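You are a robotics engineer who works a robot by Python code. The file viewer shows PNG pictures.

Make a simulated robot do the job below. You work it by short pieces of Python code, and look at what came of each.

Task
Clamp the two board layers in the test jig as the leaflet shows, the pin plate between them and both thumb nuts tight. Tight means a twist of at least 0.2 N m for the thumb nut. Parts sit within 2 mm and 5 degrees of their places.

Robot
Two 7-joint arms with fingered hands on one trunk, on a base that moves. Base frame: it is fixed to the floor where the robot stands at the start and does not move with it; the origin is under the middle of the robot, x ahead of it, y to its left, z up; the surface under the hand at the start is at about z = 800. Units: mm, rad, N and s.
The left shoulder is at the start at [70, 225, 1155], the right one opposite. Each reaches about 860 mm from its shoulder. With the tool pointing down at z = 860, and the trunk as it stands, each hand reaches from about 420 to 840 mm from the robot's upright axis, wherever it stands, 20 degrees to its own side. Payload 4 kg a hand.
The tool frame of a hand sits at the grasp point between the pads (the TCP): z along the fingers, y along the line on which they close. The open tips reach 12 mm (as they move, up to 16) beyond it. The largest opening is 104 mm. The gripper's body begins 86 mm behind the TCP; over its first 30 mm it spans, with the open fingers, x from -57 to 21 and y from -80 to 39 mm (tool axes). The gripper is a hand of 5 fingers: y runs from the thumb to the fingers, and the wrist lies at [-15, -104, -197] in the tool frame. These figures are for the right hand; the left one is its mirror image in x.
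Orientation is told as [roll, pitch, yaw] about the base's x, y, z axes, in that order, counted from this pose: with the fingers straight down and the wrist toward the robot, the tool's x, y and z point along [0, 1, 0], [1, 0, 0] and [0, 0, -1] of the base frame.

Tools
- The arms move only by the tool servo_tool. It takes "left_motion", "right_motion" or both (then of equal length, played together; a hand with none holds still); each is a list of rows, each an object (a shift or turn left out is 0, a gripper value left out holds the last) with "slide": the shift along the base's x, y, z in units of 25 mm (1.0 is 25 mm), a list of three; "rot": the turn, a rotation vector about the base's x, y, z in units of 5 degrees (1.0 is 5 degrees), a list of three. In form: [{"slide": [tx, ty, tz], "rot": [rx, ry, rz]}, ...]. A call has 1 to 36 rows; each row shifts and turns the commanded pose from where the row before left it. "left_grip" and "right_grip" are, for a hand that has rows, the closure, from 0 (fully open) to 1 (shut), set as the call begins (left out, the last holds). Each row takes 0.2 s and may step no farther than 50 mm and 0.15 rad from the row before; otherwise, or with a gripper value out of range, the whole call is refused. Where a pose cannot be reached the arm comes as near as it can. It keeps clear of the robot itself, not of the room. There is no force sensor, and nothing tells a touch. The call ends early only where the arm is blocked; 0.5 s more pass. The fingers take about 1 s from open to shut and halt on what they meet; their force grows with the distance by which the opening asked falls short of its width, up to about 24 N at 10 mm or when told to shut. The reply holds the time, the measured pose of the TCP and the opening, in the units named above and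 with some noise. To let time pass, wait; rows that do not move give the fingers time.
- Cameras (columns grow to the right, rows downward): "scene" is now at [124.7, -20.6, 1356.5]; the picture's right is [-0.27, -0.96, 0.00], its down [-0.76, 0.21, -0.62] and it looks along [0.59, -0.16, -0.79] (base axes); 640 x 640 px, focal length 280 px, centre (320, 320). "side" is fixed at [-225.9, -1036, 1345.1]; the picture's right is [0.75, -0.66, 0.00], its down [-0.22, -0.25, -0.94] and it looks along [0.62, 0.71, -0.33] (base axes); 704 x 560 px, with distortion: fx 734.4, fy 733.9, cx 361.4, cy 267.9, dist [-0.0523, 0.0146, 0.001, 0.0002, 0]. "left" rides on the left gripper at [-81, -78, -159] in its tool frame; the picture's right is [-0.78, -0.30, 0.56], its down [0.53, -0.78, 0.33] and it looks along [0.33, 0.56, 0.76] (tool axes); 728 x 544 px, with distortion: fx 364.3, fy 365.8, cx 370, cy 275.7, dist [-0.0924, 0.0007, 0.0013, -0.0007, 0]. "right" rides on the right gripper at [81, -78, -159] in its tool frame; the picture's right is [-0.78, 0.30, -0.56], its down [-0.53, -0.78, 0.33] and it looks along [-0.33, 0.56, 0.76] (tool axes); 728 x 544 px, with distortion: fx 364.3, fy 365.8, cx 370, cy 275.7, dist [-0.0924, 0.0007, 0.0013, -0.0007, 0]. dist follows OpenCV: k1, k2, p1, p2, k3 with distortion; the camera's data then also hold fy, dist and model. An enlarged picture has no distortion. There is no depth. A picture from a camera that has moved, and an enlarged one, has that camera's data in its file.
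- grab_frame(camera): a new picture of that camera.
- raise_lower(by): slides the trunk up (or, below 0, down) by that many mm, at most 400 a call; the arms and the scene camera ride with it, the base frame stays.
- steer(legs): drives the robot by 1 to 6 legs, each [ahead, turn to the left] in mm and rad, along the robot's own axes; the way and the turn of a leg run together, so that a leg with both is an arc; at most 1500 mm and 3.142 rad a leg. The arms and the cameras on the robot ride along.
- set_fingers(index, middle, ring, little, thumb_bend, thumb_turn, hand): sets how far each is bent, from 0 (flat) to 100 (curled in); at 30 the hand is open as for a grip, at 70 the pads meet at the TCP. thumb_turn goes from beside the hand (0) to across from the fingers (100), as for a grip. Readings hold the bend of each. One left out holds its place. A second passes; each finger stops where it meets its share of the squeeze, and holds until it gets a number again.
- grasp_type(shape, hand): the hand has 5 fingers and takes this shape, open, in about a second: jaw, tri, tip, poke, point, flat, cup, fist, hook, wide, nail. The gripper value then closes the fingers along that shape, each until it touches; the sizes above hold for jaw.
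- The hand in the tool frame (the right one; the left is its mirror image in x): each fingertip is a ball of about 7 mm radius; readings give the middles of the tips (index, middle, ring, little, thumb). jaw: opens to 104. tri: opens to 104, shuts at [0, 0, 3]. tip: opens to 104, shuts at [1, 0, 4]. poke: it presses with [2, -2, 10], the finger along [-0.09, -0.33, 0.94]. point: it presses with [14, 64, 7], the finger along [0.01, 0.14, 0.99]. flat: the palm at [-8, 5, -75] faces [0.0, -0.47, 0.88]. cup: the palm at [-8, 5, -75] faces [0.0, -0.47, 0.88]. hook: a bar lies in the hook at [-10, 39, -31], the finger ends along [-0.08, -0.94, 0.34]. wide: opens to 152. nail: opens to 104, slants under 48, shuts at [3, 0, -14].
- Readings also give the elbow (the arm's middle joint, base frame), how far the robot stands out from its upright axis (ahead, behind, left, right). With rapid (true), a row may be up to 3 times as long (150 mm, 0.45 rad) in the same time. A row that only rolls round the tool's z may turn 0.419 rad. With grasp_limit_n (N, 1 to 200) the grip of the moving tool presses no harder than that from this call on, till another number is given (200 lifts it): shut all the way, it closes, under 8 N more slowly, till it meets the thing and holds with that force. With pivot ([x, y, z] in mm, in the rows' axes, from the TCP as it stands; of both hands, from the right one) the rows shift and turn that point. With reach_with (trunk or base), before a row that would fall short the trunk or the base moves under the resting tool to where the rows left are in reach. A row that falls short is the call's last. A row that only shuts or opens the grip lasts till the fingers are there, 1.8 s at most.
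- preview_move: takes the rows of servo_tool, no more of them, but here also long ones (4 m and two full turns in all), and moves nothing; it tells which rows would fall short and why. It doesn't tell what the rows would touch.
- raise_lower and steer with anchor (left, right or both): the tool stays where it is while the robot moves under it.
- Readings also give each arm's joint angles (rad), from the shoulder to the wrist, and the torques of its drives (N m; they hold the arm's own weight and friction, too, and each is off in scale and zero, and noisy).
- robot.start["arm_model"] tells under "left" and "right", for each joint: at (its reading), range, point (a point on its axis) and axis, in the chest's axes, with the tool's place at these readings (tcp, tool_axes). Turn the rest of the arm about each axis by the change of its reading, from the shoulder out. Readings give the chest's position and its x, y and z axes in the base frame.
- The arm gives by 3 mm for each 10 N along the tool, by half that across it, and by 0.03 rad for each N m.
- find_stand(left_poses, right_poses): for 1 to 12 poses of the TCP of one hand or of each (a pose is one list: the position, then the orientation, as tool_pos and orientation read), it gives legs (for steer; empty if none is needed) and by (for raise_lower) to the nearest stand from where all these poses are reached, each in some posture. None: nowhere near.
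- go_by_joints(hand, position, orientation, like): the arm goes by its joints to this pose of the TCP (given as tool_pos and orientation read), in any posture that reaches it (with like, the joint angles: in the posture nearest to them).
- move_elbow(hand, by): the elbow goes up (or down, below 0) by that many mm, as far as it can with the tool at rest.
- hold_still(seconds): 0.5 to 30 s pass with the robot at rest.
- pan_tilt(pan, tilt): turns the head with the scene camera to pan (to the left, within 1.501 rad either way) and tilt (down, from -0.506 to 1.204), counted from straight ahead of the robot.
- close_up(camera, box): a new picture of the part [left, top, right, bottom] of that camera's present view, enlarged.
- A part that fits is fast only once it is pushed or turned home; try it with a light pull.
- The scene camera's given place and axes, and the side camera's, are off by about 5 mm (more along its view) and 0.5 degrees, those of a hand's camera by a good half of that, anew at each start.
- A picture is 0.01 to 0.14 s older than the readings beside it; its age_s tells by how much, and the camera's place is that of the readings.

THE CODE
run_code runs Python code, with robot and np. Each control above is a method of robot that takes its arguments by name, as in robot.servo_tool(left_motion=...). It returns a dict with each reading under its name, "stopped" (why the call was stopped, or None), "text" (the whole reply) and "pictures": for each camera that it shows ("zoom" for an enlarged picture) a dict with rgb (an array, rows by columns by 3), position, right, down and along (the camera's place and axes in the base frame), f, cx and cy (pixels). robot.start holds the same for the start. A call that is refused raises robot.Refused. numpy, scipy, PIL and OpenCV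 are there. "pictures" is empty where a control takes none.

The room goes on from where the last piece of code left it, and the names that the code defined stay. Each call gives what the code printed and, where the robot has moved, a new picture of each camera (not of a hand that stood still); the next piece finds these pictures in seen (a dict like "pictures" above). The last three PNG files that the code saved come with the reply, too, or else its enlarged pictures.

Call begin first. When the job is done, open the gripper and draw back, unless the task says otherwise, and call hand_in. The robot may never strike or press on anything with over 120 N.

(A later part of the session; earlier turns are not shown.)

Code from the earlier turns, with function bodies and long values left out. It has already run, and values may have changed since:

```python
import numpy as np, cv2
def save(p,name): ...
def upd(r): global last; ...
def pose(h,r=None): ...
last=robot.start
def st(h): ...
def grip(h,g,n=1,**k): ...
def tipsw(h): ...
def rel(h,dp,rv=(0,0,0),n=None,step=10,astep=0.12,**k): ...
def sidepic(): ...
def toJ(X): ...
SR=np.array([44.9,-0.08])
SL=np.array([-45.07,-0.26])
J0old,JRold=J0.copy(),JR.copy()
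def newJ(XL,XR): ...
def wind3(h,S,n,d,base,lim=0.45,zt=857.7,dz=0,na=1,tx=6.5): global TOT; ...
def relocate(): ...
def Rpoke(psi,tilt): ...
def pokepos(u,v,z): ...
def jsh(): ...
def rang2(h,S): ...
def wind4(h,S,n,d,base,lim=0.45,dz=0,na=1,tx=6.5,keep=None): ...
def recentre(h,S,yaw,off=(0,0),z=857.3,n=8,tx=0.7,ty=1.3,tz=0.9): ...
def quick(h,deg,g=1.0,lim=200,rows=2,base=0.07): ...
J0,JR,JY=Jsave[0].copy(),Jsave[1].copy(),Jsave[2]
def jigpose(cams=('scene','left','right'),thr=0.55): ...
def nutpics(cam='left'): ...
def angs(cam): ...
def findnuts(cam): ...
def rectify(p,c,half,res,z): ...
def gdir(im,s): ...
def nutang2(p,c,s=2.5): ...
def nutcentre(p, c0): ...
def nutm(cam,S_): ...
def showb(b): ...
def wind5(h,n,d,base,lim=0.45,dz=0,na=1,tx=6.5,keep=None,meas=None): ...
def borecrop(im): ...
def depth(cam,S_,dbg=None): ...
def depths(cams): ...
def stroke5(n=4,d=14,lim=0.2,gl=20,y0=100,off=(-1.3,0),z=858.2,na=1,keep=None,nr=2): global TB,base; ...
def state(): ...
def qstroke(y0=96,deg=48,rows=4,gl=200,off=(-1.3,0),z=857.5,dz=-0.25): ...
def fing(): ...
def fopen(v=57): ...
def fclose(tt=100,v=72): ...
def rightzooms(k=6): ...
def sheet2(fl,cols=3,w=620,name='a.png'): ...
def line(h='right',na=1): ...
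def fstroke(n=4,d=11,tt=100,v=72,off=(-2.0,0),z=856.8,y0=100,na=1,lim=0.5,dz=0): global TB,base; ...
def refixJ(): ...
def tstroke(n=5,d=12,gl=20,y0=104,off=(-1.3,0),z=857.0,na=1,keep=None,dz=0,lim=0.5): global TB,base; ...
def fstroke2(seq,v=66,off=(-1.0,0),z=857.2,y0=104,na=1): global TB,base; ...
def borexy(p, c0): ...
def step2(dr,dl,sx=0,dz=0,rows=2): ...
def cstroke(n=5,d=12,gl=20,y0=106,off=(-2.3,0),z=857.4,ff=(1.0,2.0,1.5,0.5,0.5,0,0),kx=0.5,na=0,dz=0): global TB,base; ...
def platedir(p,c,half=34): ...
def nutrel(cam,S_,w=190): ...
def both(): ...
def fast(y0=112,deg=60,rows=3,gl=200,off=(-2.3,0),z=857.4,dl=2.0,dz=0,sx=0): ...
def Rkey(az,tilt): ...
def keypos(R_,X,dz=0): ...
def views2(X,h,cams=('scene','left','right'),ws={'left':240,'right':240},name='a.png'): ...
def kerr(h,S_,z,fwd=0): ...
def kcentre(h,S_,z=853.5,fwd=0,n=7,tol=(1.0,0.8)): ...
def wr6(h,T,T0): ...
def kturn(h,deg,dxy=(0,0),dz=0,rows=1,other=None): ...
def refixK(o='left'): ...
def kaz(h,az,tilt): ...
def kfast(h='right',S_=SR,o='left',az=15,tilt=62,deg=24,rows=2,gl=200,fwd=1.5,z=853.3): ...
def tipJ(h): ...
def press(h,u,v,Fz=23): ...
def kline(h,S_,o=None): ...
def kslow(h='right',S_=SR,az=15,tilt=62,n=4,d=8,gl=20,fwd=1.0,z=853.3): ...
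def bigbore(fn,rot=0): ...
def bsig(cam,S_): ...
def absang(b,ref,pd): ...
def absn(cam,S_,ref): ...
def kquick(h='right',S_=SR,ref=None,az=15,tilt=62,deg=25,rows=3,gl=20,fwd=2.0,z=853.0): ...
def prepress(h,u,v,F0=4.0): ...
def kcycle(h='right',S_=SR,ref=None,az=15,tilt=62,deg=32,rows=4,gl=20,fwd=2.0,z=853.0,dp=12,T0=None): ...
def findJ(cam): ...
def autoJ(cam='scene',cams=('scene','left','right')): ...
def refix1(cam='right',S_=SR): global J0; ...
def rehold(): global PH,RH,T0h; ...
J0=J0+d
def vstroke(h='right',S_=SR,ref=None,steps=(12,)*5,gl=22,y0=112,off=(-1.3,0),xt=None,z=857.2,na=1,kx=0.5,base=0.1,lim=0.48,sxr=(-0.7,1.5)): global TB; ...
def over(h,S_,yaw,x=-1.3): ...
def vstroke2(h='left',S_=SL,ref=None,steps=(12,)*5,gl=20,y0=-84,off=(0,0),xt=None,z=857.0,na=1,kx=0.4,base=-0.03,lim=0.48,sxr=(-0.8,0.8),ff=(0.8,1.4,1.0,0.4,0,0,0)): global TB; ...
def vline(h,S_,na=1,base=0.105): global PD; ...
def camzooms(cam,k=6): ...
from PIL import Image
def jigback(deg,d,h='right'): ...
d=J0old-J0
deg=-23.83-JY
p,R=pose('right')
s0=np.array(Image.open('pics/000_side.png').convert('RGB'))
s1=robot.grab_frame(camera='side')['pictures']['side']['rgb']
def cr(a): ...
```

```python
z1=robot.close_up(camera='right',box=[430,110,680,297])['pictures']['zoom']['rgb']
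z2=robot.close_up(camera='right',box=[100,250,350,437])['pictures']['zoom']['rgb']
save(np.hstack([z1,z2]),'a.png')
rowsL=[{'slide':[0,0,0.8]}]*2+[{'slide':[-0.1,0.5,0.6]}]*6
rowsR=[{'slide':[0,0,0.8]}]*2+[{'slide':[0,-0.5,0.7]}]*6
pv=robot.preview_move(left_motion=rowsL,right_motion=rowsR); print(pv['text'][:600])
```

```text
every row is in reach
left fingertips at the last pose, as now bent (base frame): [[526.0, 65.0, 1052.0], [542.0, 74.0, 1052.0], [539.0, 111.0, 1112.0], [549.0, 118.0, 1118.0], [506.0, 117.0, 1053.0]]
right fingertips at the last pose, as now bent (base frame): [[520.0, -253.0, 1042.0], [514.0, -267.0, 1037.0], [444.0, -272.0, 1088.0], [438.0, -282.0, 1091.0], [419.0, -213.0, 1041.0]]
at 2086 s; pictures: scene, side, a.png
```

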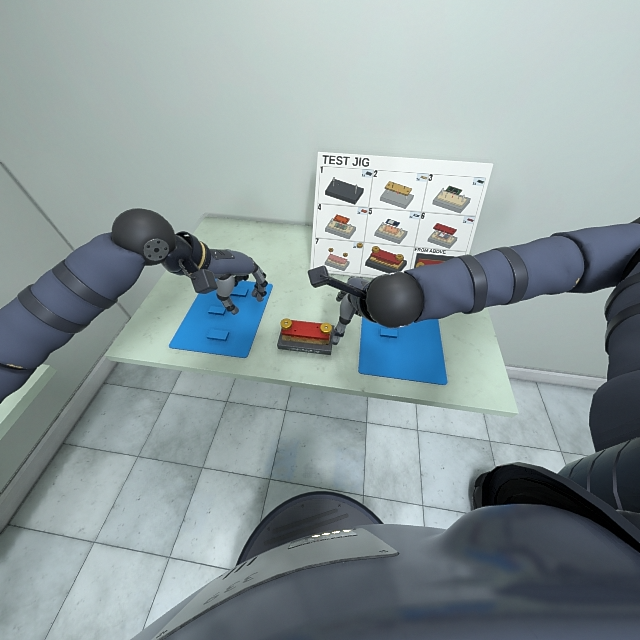

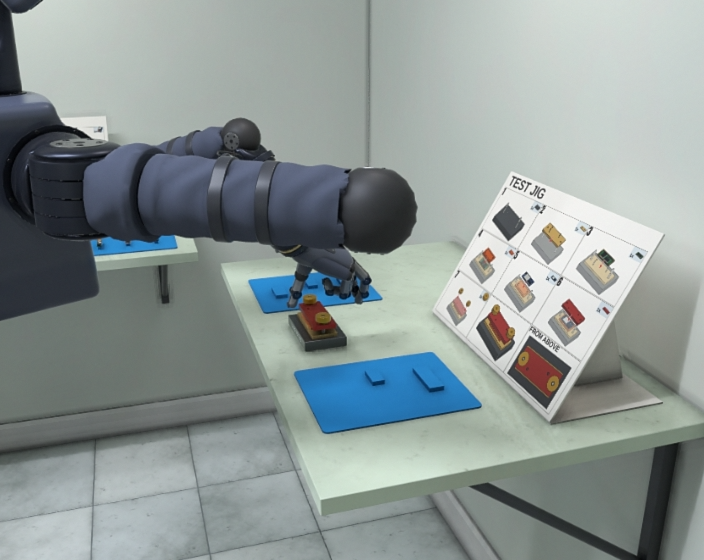

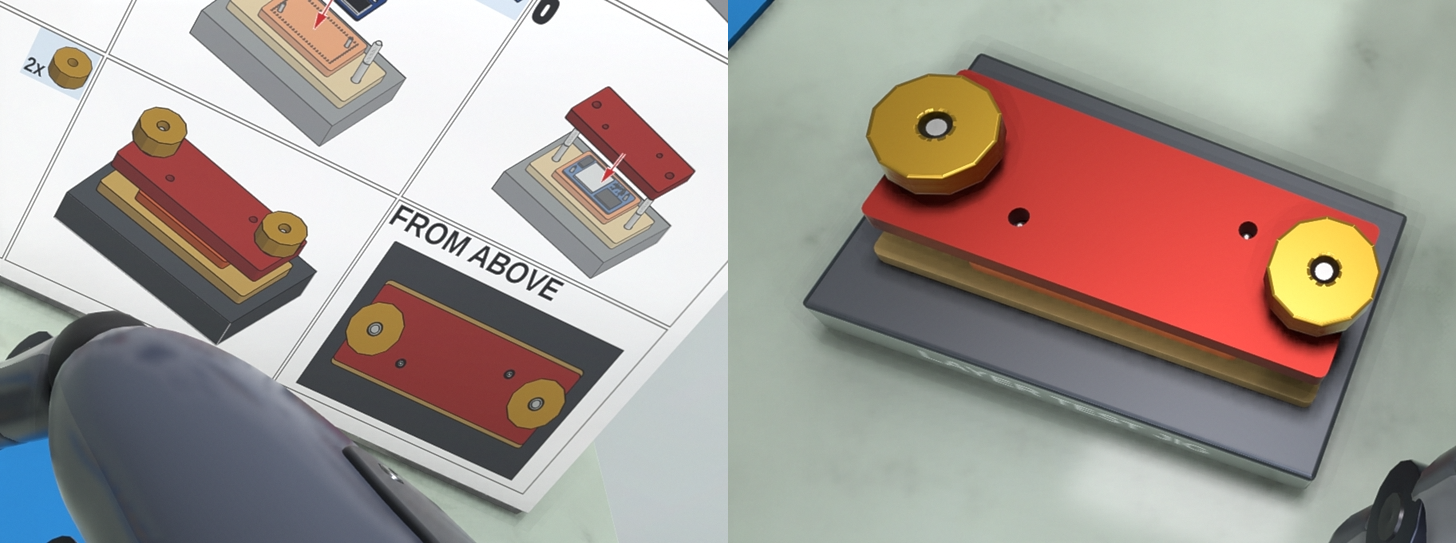

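```python
r=upd(robot.servo_tool(left_motion=rowsL,right_motion=rowsR,left_grip=0.0,right_grip=0.0)); print(r['stopped'])
upd(robot.hold_still(seconds=5)); st('left'); st('right')
for cam,S,nm in (('right',SL,'L'),('right',SR,'R'),('left',SL,'L'),('left',SR,'R')):
    try:
        a=nutrel(cam,S,w=125); print(cam,nm,round(a[0],1),round(a[4],2))
    except Exception as e: print(cam,nm,e)
save(sidepic()['rgb'],'c.png')
```

```text
None
left [ 521.1   94.  1055. ] [ -0.172  -0.344 -59.989] w 100.7 q [ 1.311  0.665 -0.906  1.822  1.471 -1.454  0.014] t 2092.7
right [ 468.7 -235.9 1044. ] [ 17.991  -0.115 -25.669] w 100.7 q [ 1.908  1.23  -1.653  2.356  1.157 -1.398  1.716] t 2092.7
right L -8.4 0.85
right R 3.4 0.89
left L -8.6 0.82
left R 3.3 0.79
at 2093 s; pictures: scene, right, left, side, c.png
```

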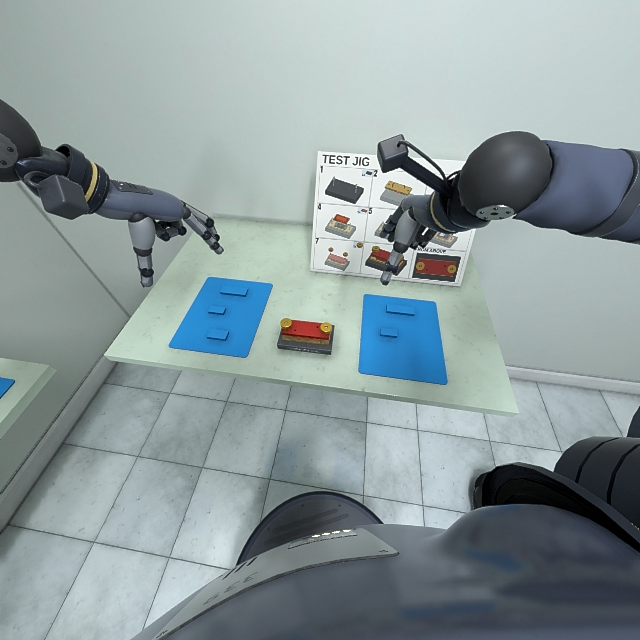

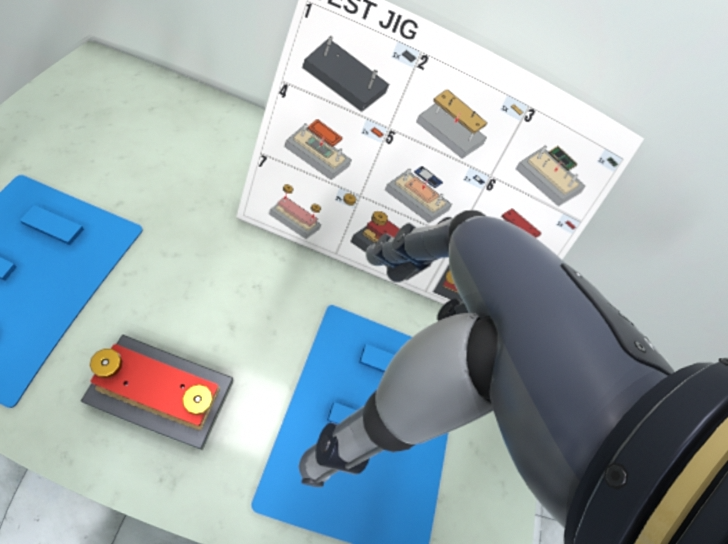

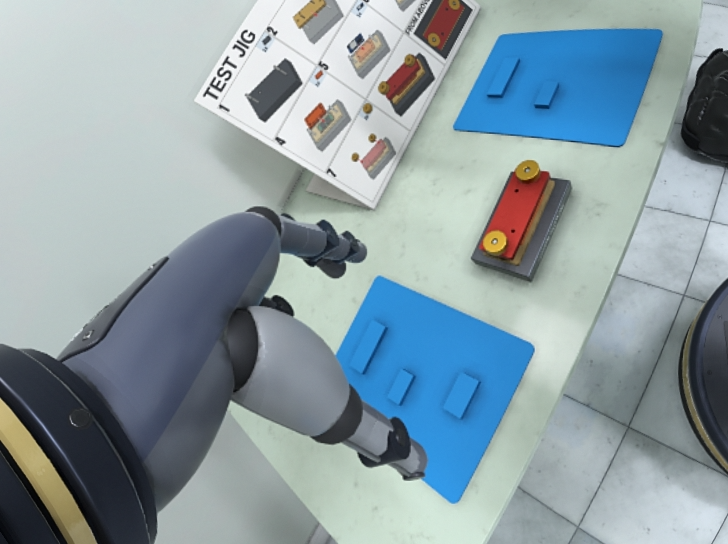

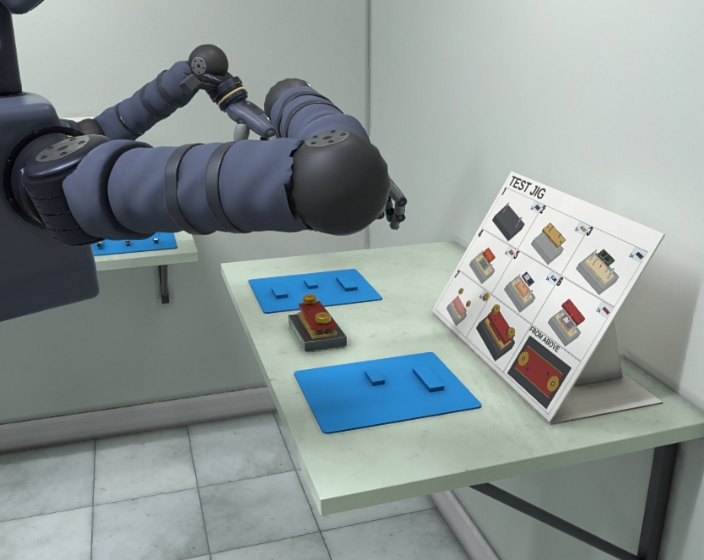

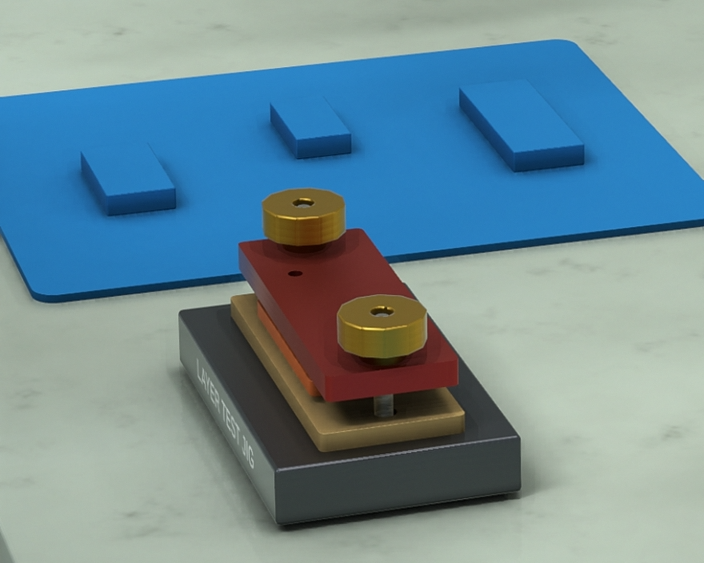

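Request:
hand_in()

```text
Handed in.
```

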